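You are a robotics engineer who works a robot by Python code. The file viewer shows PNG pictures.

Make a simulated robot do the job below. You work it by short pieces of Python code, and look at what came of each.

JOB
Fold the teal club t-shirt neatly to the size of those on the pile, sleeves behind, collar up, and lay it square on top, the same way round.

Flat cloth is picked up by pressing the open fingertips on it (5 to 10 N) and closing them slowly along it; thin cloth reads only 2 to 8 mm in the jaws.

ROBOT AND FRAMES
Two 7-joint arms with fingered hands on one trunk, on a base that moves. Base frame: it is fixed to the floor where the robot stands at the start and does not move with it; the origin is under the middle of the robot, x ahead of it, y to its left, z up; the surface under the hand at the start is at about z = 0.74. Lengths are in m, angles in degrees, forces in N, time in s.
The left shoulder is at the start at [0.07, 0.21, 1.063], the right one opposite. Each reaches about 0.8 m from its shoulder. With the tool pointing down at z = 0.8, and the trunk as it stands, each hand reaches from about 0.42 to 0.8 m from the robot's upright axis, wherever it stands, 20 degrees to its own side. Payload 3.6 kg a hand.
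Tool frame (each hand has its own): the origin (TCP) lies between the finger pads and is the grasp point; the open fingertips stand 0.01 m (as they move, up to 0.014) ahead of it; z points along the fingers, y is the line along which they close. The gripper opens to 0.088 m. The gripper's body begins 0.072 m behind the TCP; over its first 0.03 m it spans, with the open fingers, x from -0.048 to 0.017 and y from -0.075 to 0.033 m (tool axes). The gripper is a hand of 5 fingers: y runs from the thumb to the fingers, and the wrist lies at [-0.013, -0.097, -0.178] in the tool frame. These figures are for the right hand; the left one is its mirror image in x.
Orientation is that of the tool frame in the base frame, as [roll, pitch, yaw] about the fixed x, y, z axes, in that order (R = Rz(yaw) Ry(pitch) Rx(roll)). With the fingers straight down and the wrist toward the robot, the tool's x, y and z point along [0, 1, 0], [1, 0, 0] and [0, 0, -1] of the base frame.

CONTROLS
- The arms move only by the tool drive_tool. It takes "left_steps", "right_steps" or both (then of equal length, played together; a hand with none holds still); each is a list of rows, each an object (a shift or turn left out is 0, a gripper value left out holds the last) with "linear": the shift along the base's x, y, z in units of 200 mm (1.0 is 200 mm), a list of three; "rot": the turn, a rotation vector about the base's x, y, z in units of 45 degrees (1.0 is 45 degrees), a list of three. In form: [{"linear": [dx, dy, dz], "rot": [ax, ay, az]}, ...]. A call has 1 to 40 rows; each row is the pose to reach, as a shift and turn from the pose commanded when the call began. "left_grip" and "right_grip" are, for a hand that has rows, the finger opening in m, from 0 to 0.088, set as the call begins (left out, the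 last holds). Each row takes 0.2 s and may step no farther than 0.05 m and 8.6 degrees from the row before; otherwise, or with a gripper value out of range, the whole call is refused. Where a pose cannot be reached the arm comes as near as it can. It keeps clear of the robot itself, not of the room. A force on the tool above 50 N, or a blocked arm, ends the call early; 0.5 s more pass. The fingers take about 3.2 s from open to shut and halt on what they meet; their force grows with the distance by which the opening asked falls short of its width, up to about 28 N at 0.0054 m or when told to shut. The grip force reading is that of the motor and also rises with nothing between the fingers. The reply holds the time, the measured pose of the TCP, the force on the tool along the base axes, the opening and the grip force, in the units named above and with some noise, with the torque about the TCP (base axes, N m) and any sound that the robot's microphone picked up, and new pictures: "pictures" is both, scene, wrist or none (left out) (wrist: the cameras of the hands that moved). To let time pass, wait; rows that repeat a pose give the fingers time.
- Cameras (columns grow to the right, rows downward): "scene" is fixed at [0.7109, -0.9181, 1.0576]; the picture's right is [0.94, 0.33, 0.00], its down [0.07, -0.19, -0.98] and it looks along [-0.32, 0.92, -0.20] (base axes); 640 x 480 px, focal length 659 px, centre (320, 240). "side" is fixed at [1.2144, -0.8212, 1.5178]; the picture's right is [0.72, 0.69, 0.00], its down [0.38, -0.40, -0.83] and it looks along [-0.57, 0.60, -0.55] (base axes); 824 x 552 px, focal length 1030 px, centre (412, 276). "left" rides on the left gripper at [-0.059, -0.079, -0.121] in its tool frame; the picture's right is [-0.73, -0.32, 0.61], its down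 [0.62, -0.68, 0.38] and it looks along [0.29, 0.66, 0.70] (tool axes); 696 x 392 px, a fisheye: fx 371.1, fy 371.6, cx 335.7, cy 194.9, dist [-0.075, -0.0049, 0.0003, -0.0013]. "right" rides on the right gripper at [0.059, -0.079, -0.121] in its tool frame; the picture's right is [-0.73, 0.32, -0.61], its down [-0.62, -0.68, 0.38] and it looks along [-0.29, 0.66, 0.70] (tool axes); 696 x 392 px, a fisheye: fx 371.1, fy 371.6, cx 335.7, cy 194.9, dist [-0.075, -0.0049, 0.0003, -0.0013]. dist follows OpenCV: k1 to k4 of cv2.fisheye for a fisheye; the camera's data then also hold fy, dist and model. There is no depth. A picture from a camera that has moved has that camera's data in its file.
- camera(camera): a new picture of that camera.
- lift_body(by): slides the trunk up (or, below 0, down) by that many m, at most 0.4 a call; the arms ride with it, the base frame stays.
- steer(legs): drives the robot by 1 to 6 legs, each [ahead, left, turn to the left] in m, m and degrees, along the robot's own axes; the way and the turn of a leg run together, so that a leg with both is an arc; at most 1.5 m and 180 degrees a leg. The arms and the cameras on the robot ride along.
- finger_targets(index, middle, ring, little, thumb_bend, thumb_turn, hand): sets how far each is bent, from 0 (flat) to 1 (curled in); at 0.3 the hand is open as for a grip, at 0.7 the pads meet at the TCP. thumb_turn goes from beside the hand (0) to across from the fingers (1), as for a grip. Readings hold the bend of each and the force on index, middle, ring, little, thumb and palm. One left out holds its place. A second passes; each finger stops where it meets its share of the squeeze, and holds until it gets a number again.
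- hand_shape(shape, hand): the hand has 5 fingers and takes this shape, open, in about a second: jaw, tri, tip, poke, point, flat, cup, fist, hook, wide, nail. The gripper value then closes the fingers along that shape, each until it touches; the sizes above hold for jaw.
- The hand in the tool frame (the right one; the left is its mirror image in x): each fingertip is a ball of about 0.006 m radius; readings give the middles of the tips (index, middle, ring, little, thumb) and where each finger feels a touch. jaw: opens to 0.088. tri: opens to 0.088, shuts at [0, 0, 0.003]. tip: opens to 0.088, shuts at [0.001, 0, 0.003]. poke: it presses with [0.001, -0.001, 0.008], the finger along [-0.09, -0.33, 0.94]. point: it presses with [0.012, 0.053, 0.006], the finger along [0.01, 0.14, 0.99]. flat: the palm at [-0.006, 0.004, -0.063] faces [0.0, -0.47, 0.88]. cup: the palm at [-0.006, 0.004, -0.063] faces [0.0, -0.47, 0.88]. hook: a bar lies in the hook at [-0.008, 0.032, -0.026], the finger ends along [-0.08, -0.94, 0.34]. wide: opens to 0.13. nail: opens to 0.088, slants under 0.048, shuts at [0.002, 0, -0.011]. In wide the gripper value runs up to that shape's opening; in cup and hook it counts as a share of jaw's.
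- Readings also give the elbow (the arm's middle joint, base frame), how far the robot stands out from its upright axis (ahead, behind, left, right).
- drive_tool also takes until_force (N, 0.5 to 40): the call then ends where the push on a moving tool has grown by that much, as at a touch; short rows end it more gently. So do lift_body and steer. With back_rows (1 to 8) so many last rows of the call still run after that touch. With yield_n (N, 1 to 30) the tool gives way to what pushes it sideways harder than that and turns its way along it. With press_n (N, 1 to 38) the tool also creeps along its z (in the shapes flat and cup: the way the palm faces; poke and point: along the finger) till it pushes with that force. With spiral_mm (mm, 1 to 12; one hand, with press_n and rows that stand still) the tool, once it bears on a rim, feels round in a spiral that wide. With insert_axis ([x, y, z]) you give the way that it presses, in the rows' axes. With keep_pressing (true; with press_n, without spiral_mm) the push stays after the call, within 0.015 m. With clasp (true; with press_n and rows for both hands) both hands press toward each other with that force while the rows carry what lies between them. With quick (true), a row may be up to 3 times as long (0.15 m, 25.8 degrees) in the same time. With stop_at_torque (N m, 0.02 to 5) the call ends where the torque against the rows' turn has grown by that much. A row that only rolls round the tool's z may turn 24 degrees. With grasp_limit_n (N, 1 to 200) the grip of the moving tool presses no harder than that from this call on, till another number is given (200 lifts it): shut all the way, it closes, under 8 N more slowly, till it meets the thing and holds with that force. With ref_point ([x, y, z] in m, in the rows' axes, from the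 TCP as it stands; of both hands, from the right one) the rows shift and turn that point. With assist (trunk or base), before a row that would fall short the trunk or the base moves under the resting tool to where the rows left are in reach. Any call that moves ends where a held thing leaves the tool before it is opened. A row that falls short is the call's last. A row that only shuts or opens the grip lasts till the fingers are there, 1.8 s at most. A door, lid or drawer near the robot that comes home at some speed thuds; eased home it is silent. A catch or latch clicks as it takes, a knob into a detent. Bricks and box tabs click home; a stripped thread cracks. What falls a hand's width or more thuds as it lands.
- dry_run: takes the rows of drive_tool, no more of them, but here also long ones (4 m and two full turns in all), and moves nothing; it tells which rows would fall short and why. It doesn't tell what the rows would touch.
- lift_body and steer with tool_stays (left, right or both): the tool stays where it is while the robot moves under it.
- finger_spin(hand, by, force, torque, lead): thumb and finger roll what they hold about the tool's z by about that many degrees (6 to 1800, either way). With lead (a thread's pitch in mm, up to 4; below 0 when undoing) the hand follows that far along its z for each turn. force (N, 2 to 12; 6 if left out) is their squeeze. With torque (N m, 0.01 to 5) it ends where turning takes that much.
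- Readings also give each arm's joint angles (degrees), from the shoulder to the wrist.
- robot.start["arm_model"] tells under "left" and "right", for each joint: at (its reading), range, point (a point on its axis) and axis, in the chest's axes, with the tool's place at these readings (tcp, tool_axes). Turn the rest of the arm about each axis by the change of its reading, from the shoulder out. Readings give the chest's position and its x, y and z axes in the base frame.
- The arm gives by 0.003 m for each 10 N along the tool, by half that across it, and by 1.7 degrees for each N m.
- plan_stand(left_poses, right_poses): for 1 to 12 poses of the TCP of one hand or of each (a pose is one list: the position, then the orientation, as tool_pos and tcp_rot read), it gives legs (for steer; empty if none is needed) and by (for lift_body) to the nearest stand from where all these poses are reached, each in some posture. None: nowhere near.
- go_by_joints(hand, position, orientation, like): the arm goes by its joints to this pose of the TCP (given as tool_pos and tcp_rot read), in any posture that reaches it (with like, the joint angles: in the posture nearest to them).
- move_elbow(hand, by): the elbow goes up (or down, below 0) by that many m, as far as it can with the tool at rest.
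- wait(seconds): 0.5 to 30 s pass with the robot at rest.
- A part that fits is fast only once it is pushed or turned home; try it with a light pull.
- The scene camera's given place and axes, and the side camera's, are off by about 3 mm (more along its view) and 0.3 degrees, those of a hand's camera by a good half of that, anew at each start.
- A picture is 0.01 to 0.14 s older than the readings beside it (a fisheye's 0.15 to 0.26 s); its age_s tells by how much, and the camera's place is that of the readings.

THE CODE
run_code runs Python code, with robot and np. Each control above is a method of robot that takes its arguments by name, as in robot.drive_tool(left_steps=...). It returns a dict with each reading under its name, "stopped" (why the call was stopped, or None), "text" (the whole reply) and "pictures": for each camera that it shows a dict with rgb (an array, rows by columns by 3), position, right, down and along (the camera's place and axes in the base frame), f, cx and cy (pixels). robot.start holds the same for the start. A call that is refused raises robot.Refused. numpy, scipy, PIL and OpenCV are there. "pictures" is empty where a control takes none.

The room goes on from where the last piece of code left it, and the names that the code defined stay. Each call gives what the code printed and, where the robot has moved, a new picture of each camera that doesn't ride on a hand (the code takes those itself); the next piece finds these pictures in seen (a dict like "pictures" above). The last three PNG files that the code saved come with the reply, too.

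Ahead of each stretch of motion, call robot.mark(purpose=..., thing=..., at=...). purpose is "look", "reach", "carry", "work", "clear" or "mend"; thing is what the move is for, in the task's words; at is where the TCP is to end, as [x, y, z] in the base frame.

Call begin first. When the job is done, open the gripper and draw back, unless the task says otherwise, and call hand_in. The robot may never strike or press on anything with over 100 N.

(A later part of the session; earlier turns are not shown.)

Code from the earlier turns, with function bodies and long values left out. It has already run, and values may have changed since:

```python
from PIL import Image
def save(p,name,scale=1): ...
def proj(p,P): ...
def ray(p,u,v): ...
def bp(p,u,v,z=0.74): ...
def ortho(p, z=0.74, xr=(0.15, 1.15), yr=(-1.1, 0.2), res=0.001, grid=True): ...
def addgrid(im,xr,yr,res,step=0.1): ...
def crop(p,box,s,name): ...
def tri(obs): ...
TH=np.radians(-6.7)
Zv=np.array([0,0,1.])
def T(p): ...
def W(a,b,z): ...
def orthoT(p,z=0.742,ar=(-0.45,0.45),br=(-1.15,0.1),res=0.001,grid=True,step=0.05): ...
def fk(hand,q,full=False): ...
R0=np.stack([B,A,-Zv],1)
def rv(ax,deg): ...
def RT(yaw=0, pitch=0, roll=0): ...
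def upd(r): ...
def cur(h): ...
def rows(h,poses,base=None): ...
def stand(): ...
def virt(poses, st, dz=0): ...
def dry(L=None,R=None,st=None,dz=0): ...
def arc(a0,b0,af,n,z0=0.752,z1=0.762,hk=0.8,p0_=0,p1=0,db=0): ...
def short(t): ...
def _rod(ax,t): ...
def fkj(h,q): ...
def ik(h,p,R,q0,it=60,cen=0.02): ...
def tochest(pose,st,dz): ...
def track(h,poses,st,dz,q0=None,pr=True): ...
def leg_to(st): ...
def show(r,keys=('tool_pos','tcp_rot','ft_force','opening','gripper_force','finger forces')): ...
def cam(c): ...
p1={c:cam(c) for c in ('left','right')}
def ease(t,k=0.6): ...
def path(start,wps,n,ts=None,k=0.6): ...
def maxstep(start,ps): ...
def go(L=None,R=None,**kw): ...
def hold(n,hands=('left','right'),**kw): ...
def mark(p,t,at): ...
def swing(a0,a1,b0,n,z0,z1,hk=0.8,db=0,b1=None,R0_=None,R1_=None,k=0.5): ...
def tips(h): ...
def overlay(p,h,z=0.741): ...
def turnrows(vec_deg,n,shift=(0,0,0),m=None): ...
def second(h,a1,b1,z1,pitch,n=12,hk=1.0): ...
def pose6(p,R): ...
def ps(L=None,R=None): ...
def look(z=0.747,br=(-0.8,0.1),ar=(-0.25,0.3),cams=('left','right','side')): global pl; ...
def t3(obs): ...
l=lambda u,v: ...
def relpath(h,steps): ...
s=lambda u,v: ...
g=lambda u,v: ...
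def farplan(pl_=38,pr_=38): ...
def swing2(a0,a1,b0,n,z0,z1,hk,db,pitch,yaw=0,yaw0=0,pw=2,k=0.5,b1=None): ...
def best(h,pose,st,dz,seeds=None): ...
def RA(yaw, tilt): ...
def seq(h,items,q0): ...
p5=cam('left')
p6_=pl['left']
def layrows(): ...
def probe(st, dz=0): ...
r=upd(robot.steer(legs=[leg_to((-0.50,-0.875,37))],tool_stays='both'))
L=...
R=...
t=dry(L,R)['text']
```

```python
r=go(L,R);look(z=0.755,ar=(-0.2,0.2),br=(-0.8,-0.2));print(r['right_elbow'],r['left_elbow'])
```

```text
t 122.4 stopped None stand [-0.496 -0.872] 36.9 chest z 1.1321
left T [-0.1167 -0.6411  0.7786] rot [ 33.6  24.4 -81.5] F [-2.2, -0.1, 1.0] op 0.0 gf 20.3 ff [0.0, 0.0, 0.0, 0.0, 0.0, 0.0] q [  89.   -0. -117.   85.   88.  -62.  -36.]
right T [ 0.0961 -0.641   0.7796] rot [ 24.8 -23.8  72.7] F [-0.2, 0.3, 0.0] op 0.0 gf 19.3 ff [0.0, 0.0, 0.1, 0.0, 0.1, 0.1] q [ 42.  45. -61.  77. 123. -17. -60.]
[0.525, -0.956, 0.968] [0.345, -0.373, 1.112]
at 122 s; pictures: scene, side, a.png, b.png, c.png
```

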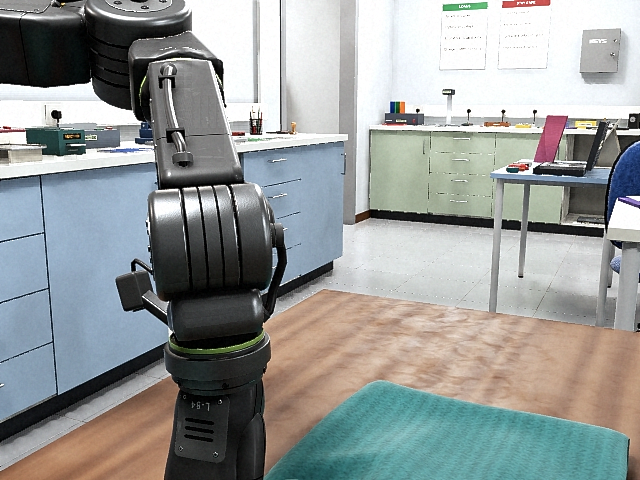

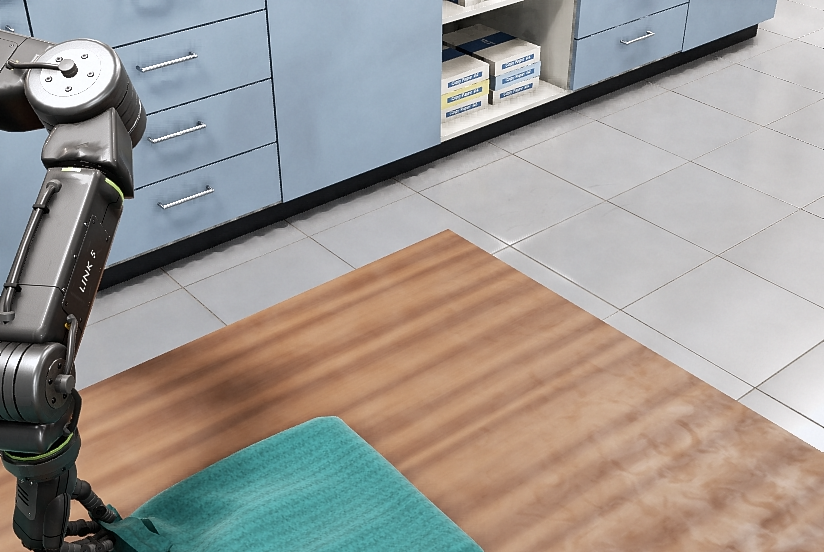

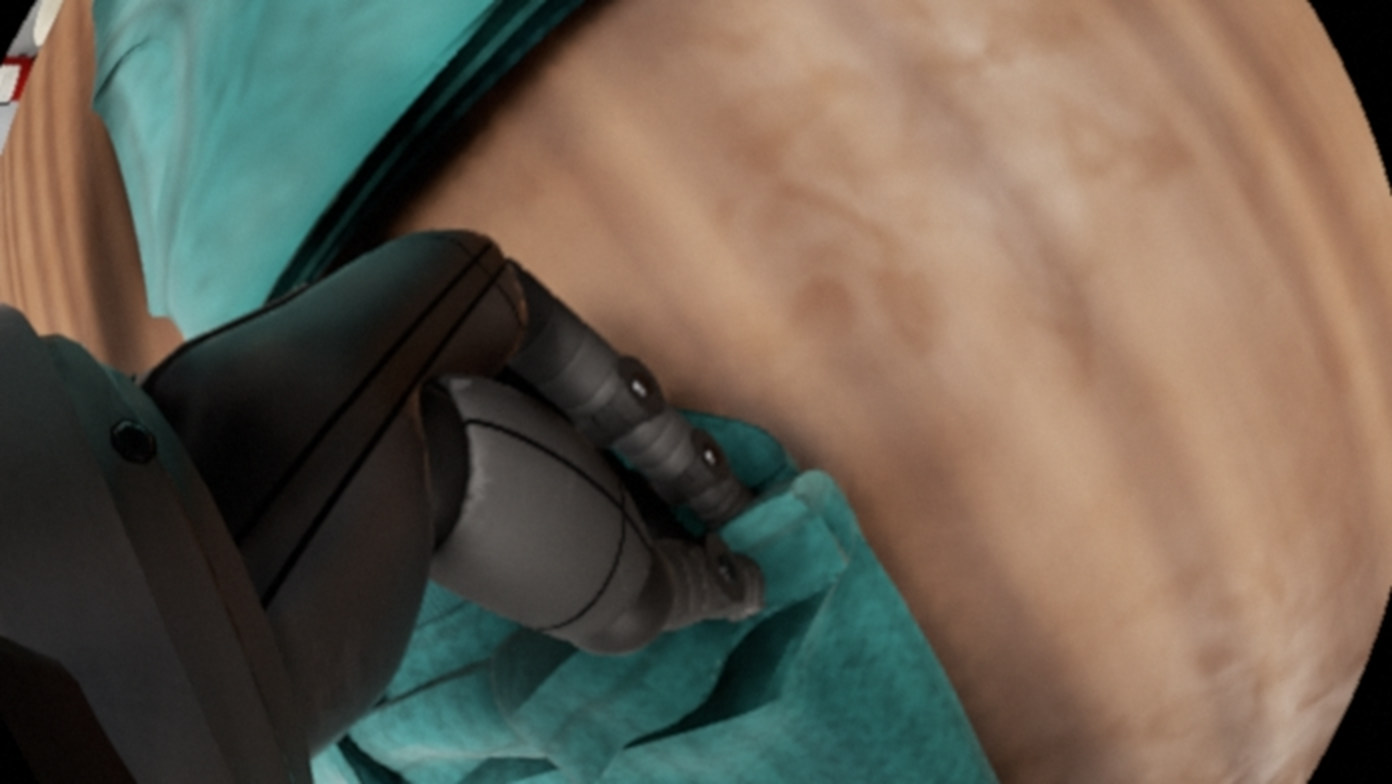

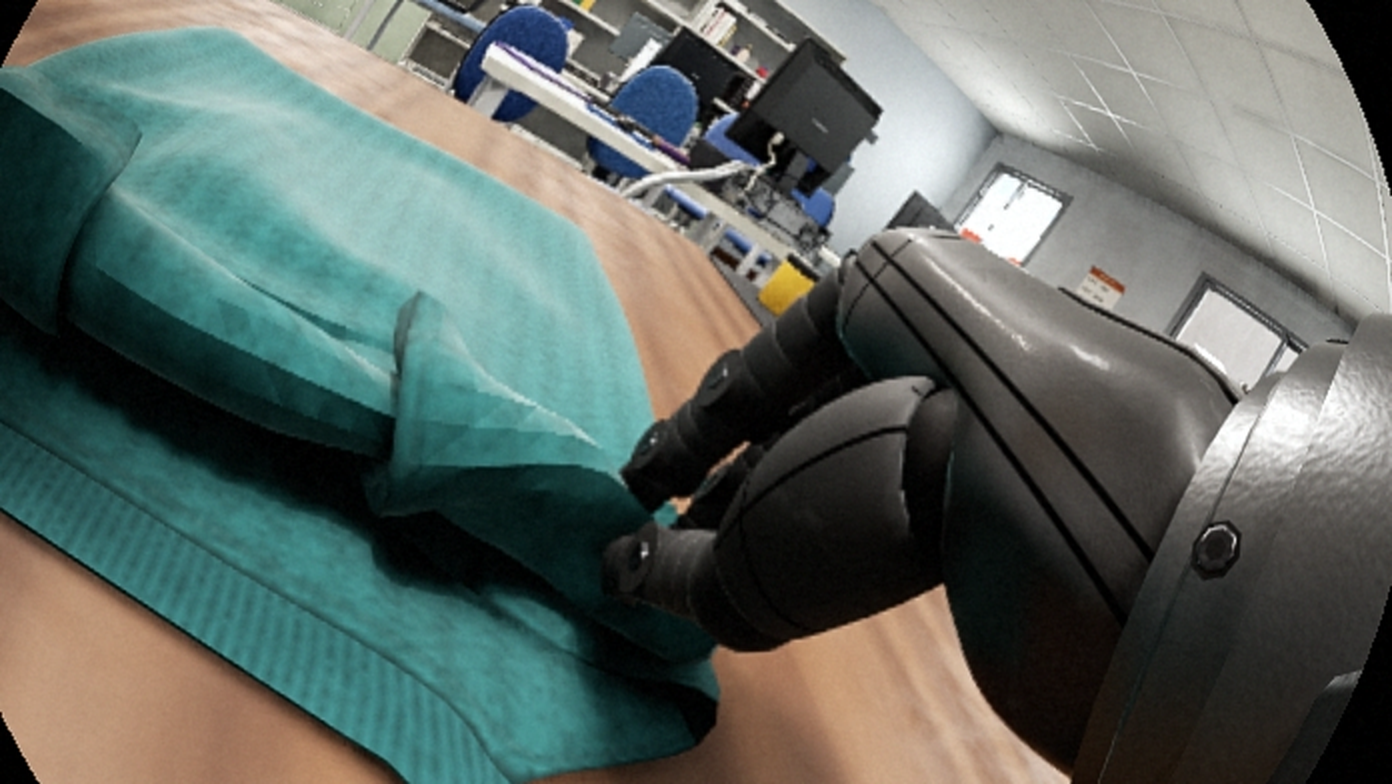

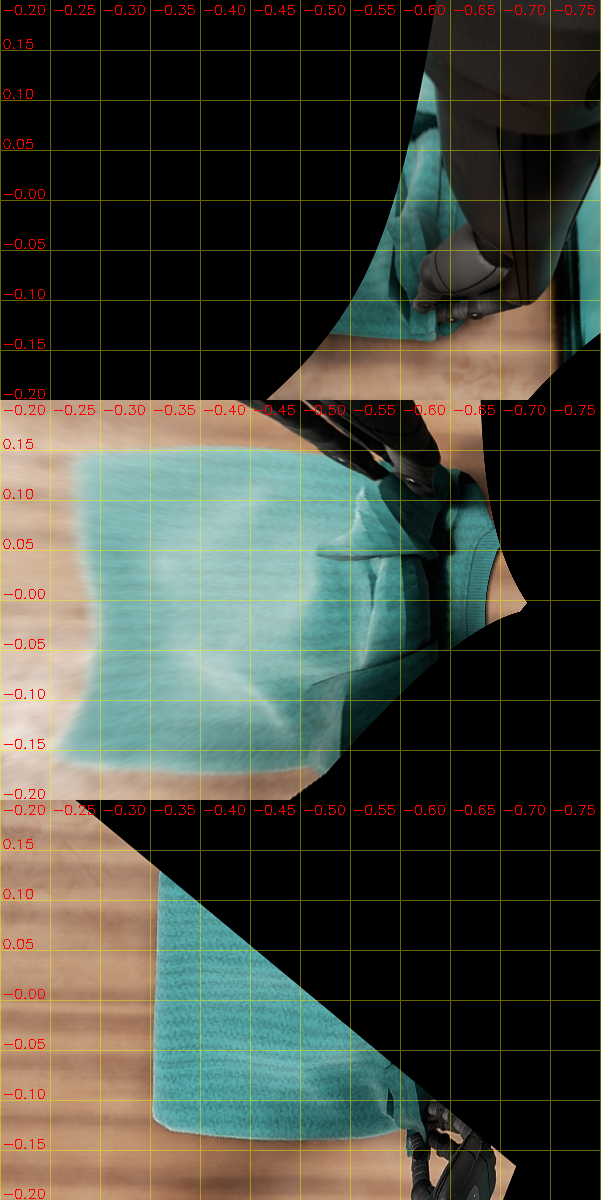

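```python
mark('clear','hem of the teal t-shirt',W(0.096,-0.69,0.81))
zs=[0.0,0.0,0.001,0.001,0.002,0.002,0.002]
L=relpath('left',[(0,-0.001*(i+1),z) for i,z in enumerate(zs)]);R=relpath('right',[(0,-0.001*(i+1),z) for i,z in enumerate(zs)])
r=go(L,R,left_grip=0.038,right_grip=0.038);look(z=0.755,ar=(-0.2,0.2),br=(-0.8,-0.2))
```

```text
t 124.5 stopped None stand [-0.496 -0.872] 36.9 chest z 1.1321
left T [-0.1169 -0.6481  0.7803] rot [ 33.6  24.4 -81.5] F [-2.1, 0.3, 0.4] op 0.0383 gf 0.0 ff [0.0, 0.0, 0.0, 0.1, 0.0, 0.0] q [  89.   -1. -117.   85.   88.  -62.  -35.]
right T [ 0.0958 -0.6482  0.7813] rot [ 24.7 -23.9  72.7] F [0.3, -0.3, -0.6] op 0.0389 gf 0.1 ff [0.1, 0.0, 0.1, 0.1, 0.0, 0.1] q [ 42.  47. -61.  78. 123. -17. -59.]
at 125 s; pictures: scene, side, a.png, b.png, c.png
```

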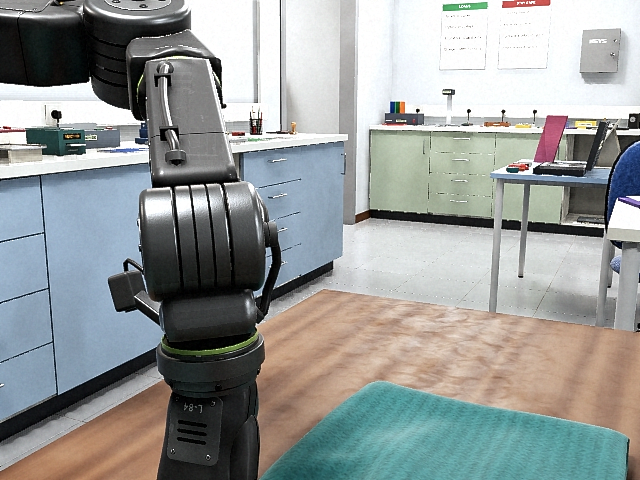

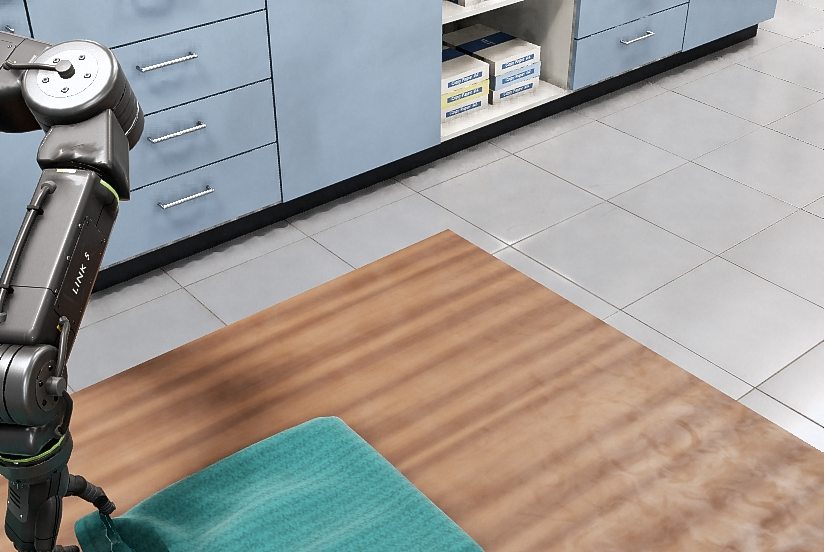

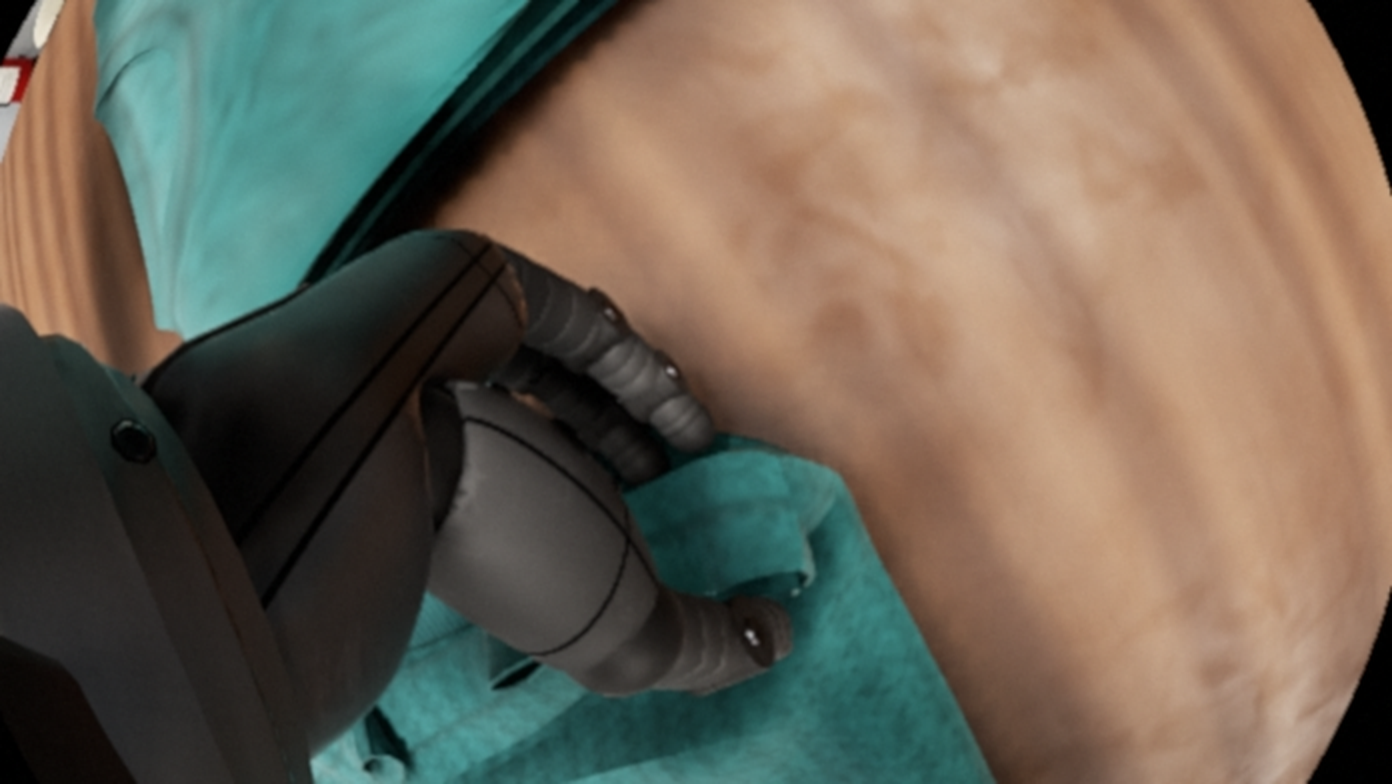

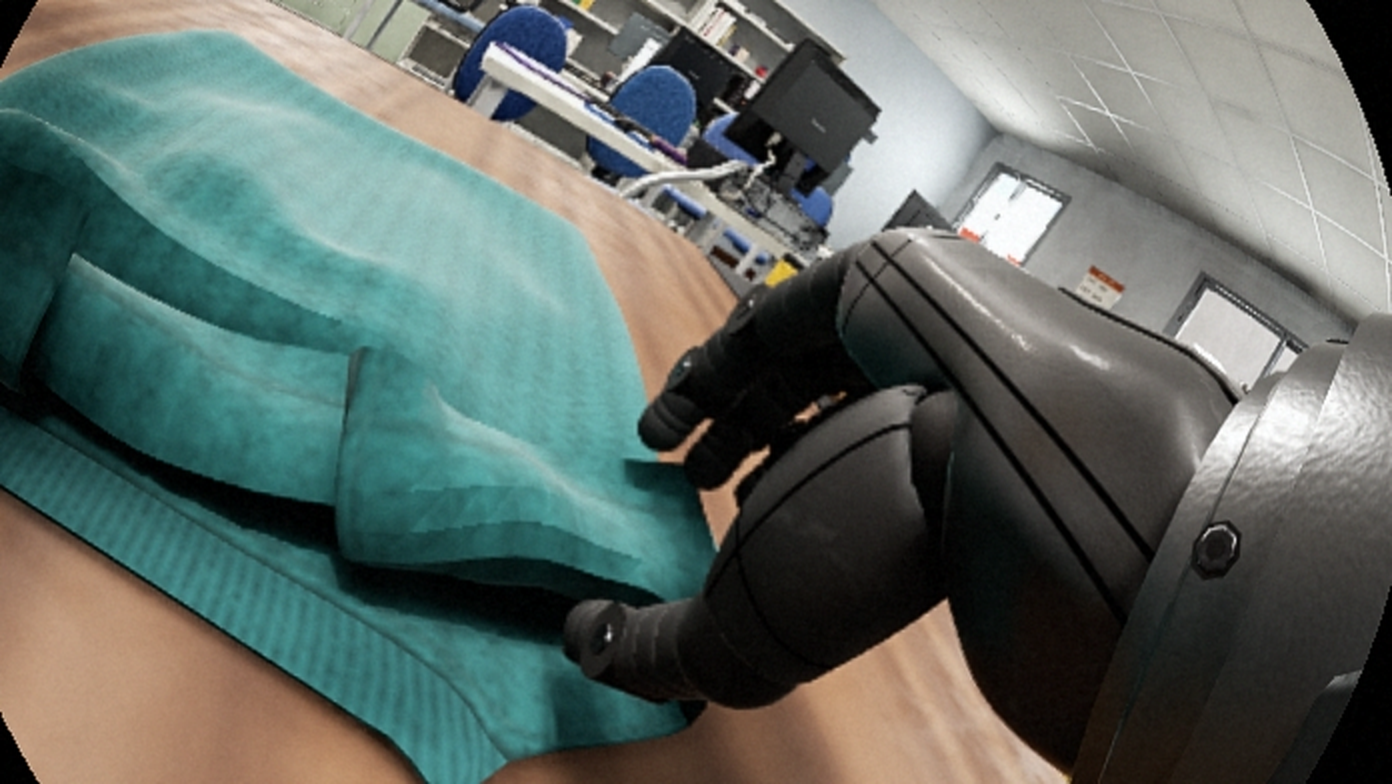

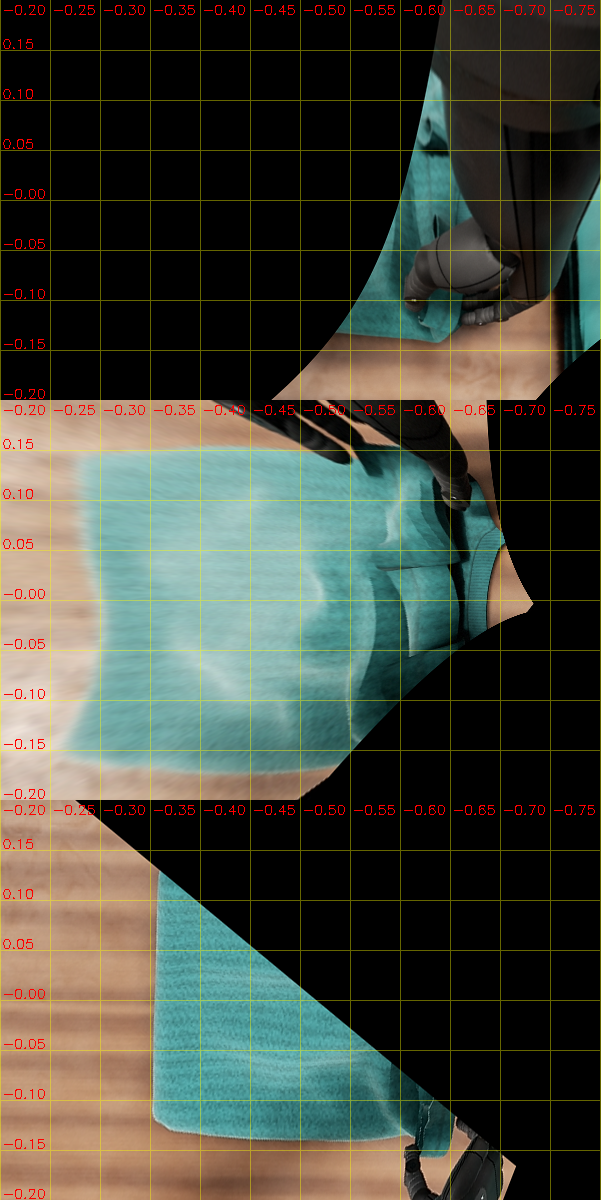

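```python
print(stand())
for h in ['left','right']:
    p,R=cur(h); print(h,T(p))
pl={c:cam(c) for c in ['left','right','side','scene']}
from PIL import Image
Image.fromarray(pl['left']['rgb']).resize((1392,784),Image.LANCZOS).save('a.png')
Image.fromarray(pl['right']['rgb']).resize((1392,784),Image.LANCZOS).save('b.png')
Image.fromarray(pl['side']['rgb']).save('c.png')
```

```text
(array([ 0.1176, -0.721 ,  0.    ]), 30.2)
left [-0.1169 -0.6481  0.7803]
right [ 0.0958 -0.6482  0.7813]
at 125 s; pictures: a.png, b.png, c.png
```

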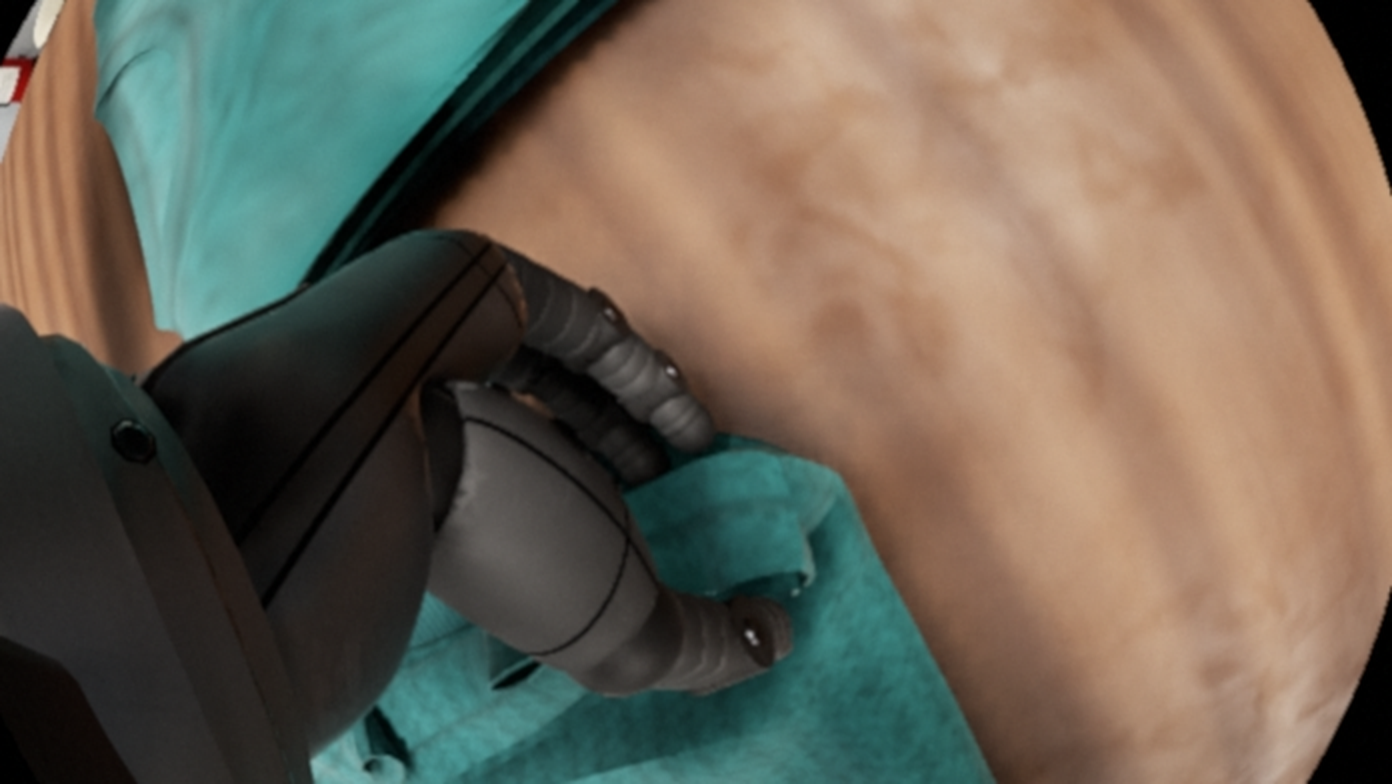

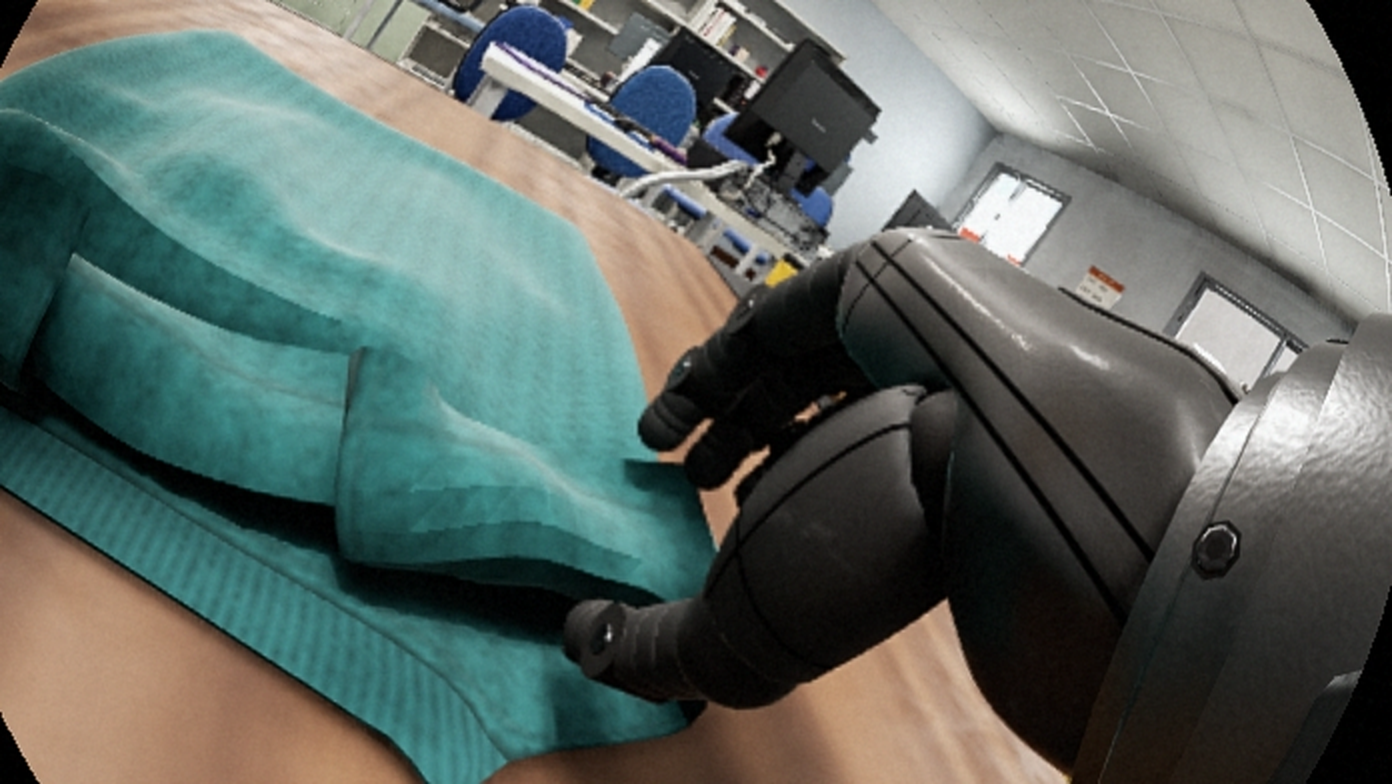

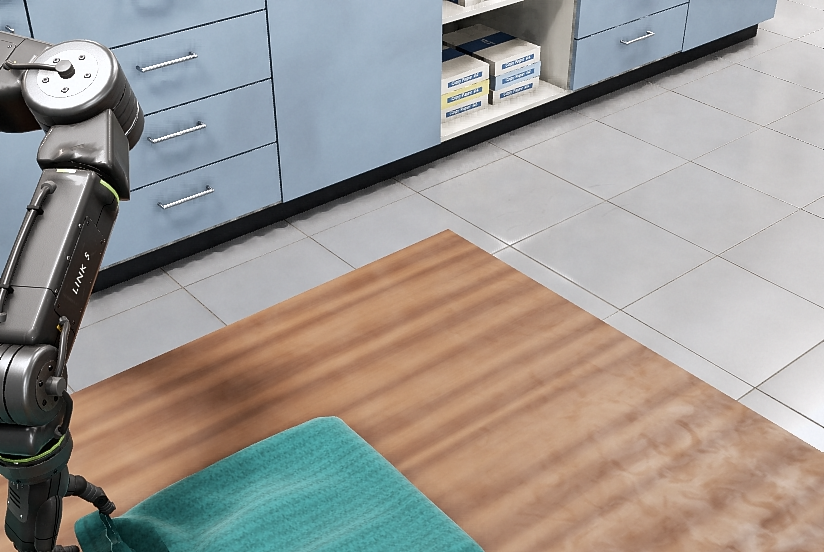

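```python
for h in ['left','right']:
    print(h); print(tips(h))
from PIL import ImageEnhance
def gam(im,g=0.7):
    return (255*(im/255.)**g).astype(np.uint8)
Image.fromarray(gam(pl['left']['rgb'])[180:392,130:480]).resize((1400,848),Image.LANCZOS).save('a.png')
Image.fromarray(gam(pl['right']['rgb'])[50:392,0:420]).resize((1260,1026),Image.LANCZOS).save('b.png')
Image.fromarray(gam(pl['side']['rgb'])[400:552,0:300]).resize((1500,760),Image.LANCZOS).save('c.png')
```

```text
left
[[ 0.5146 -0.5601  0.7634]
 [ 0.5295 -0.5612  0.7637]
 [ 0.542  -0.5632  0.766 ]
 [ 0.5548 -0.5721  0.7728]
 [ 0.5198 -0.5194  0.7935]]
right
[[ 0.7355 -0.5446  0.7919]
 [ 0.7487 -0.5493  0.7908]
 [ 0.7615 -0.5556  0.7905]
 [ 0.7733 -0.5639  0.7987]
 [ 0.7221 -0.5872  0.7666]]
at 125 s; pictures: a.png, b.png, c.png
```

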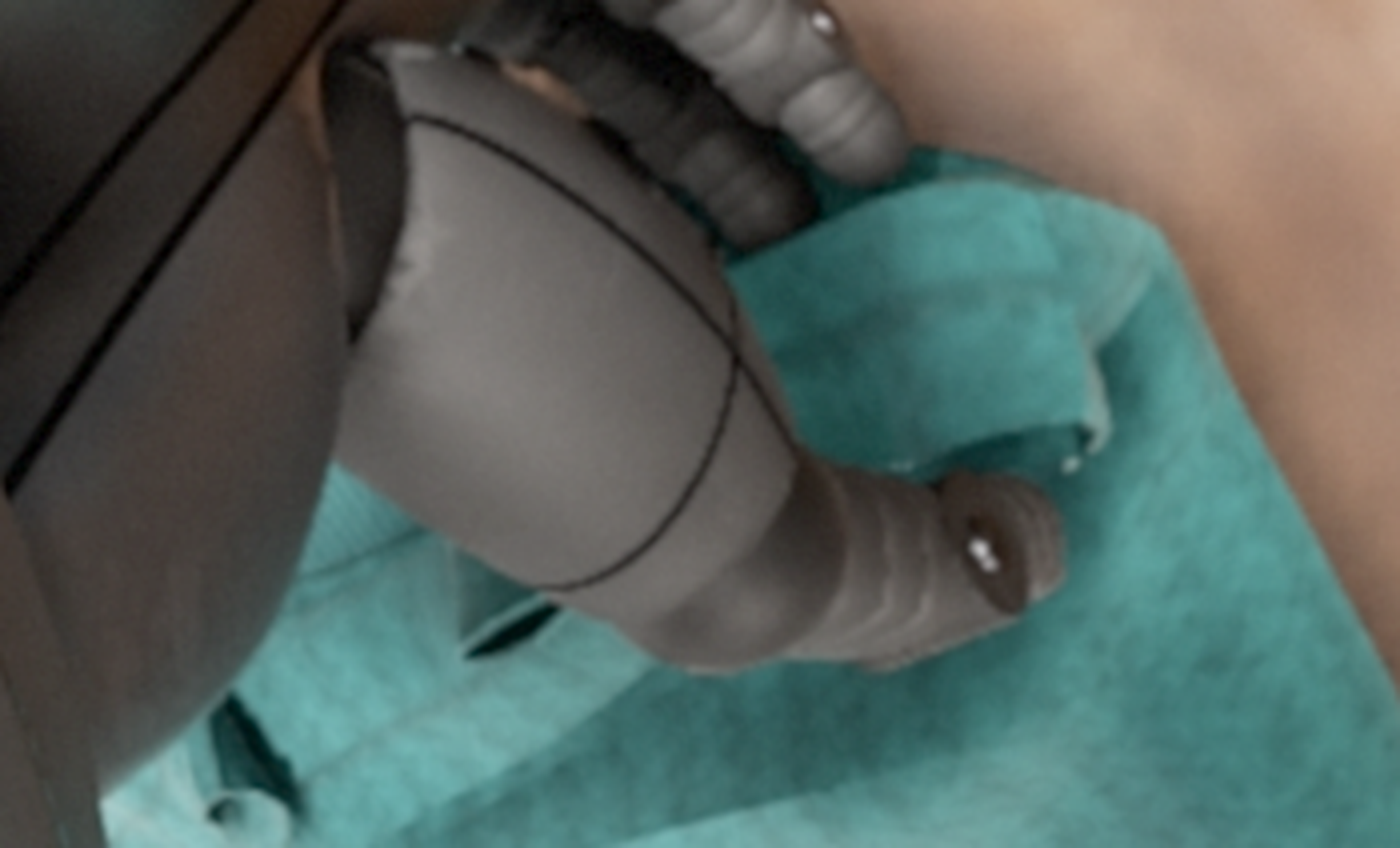

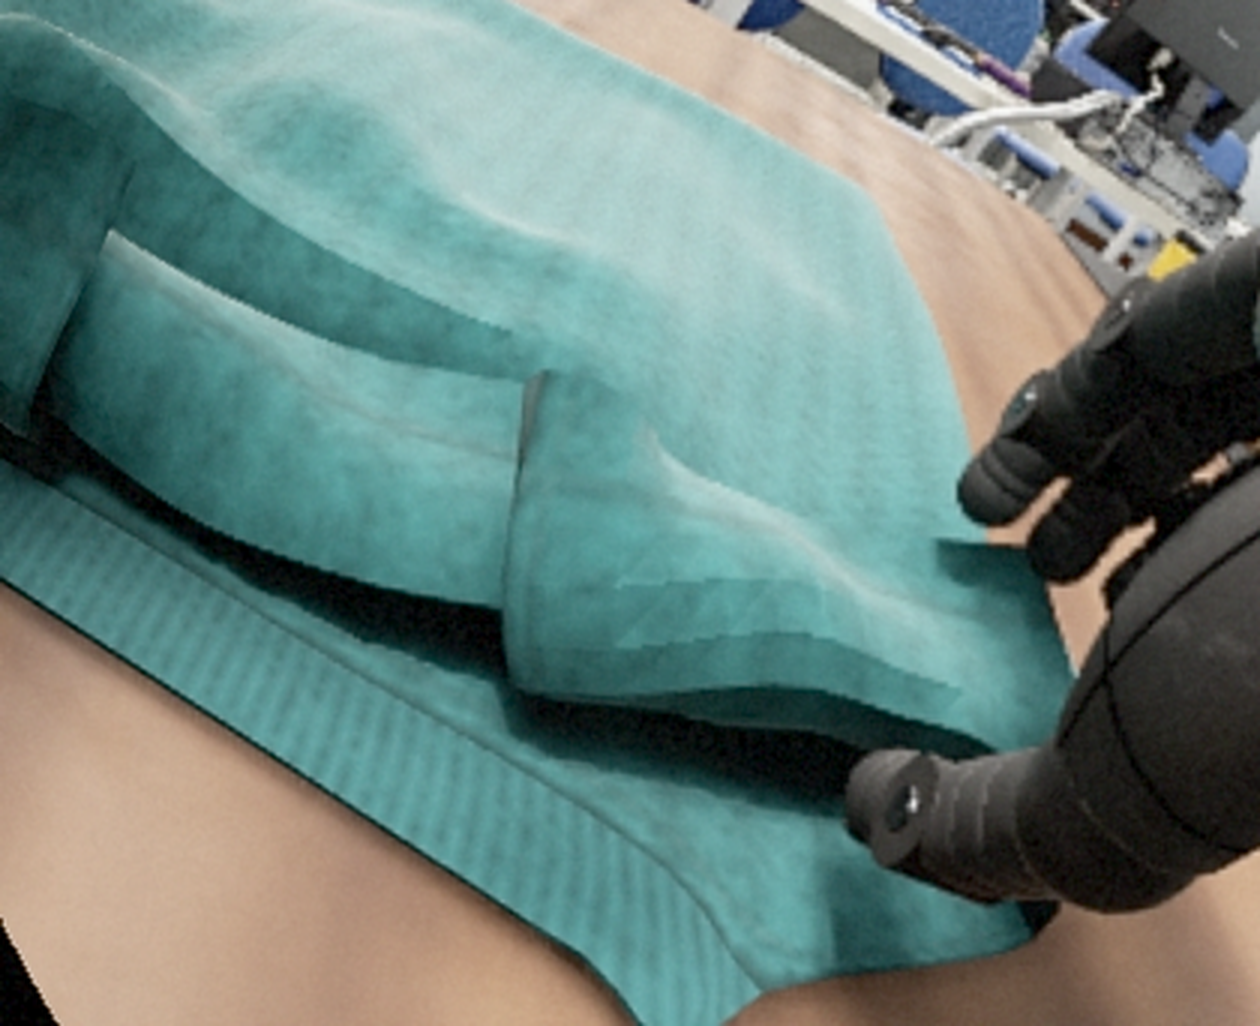

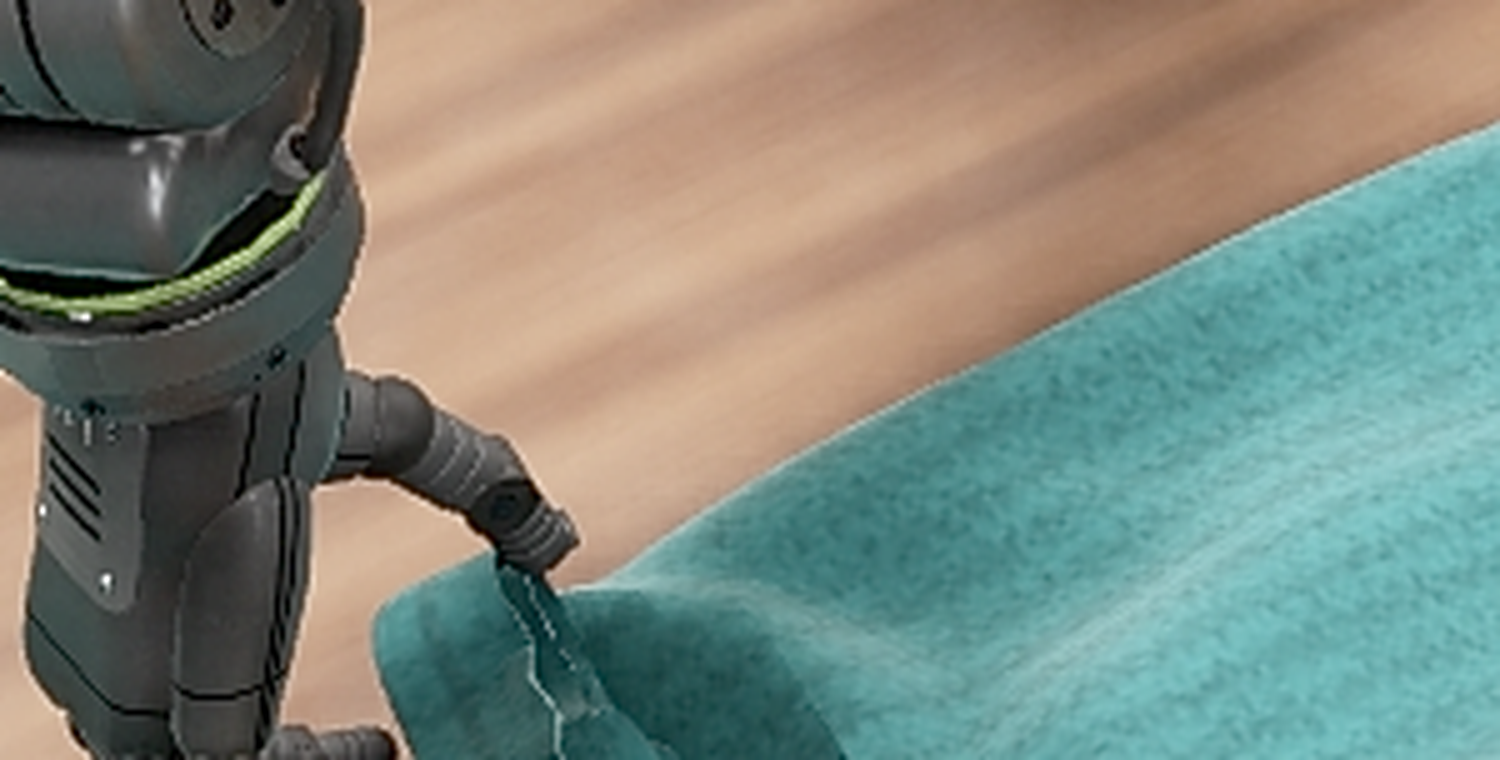

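```python
L_,R_,S_=pl['left'],pl['right'],pl['side']
for n,p in [('L',L_),('R',R_)]: print(n,T(p['position']).round(3))
for h in ['left','right']:
    print(h,[T(t).round(3).tolist() for t in tips(h)])
print('near corner',t3([(L_,405,289),(S_,100,513)]))
print('near flap corner',t3([(L_,246,344),(R_,45,103)]))
print('near flap corner b',t3([(L_,268,332),(R_,45,103)]))
print('far flap corner',t3([(L_,185,355),(R_,182,174)]))
print('far flap corner b',t3([(L_,203,385),(R_,182,174)]))
for z in (0.76,0.77,0.78):
    print(z,[T(bp(R_,u,v,z)).round(3).tolist() for u,v in [(182,174),(217,195),(270,228),(320,260),(313,230),(343,232),(172,280),(330,300)]])
    print(z,[T(bp(L_,u,v,z)).round(3).tolist() for u,v in [(405,289),(360,295),(420,237),(370,225),(315,245)]])
Image.fromarray(gam(R_['rgb'],0.6)[150:340,150:400]).resize((1500,1140),Image.LANCZOS).save('a.png')
Image.fromarray(gam(L_['rgb'],0.8)[280:392,140:320]).resize((1440,896),Image.LANCZOS).save('b.png')
Image.fromarray(pl['scene']['rgb']).save('c.png')
```

```text
L [-0.182 -0.664  0.92 ]
R [ 0.018 -0.765  0.852]
left [[-0.12, -0.666, 0.763], [-0.105, -0.665, 0.764], [-0.093, -0.666, 0.766], [-0.079, -0.673, 0.773], [-0.12, -0.625, 0.794]]
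right [[0.097, -0.625, 0.792], [0.111, -0.628, 0.791], [0.125, -0.633, 0.79], [0.137, -0.64, 0.799], [0.089, -0.669, 0.767]]
near corner (array([-0.1296, -0.6255,  0.776 ]), array([0.0004, 0.0004]))
near flap corner (array([-0.0419, -0.6388,  0.7837]), array([0.0014, 0.0014]))
near flap corner b (array([-0.0483, -0.6344,  0.7767]), array([0.0066, 0.0066]))
far flap corner (array([ 0.0233, -0.6468,  0.7832]), array([0.0081, 0.0081]))
far flap corner b (array([ 0.0279, -0.6248,  0.7771]), array([0.0024, 0.0024]))
0.76 [[0.032, -0.587, 0.76], [0.054, -0.591, 0.76], [0.087, -0.599, 0.76], [0.119, -0.609, 0.76], [0.12, -0.578, 0.76], [0.15, -0.561, 0.76], [0.039, -0.666, 0.76], [0.117, -0.641, 0.76]]
0.76 [[-0.124, -0.621, 0.76], [-0.103, -0.629, 0.76], [-0.144, -0.638, 0.76], [-0.128, -0.655, 0.76], [-0.099, -0.662, 0.76]]
0.77 [[0.03, -0.607, 0.77], [0.05, -0.61, 0.77], [0.08, -0.617, 0.77], [0.108, -0.626, 0.77], [0.109, -0.598, 0.77], [0.135, -0.583, 0.77], [0.037, -0.677, 0.77], [0.107, -0.654, 0.77]]
0.77 [[-0.127, -0.623, 0.77], [-0.108, -0.632, 0.77], [-0.146, -0.64, 0.77], [-0.131, -0.656, 0.77], [-0.104, -0.662, 0.77]]
0.78 [[0.029, -0.626, 0.78], [0.046, -0.629, 0.78], [0.072, -0.635, 0.78], [0.097, -0.643, 0.78], [0.098, -0.619, 0.78], [0.121, -0.605, 0.78], [0.034, -0.687, 0.78], [0.096, -0.668, 0.78]]
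0.78 [[-0.131, -0.626, 0.78], [-0.113, -0.634, 0.78], [-0.149, -0.641, 0.78], [-0.134, -0.656, 0.78], [-0.109, -0.662, 0.78]]
at 125 s; pictures: a.png, b.png, c.png
```

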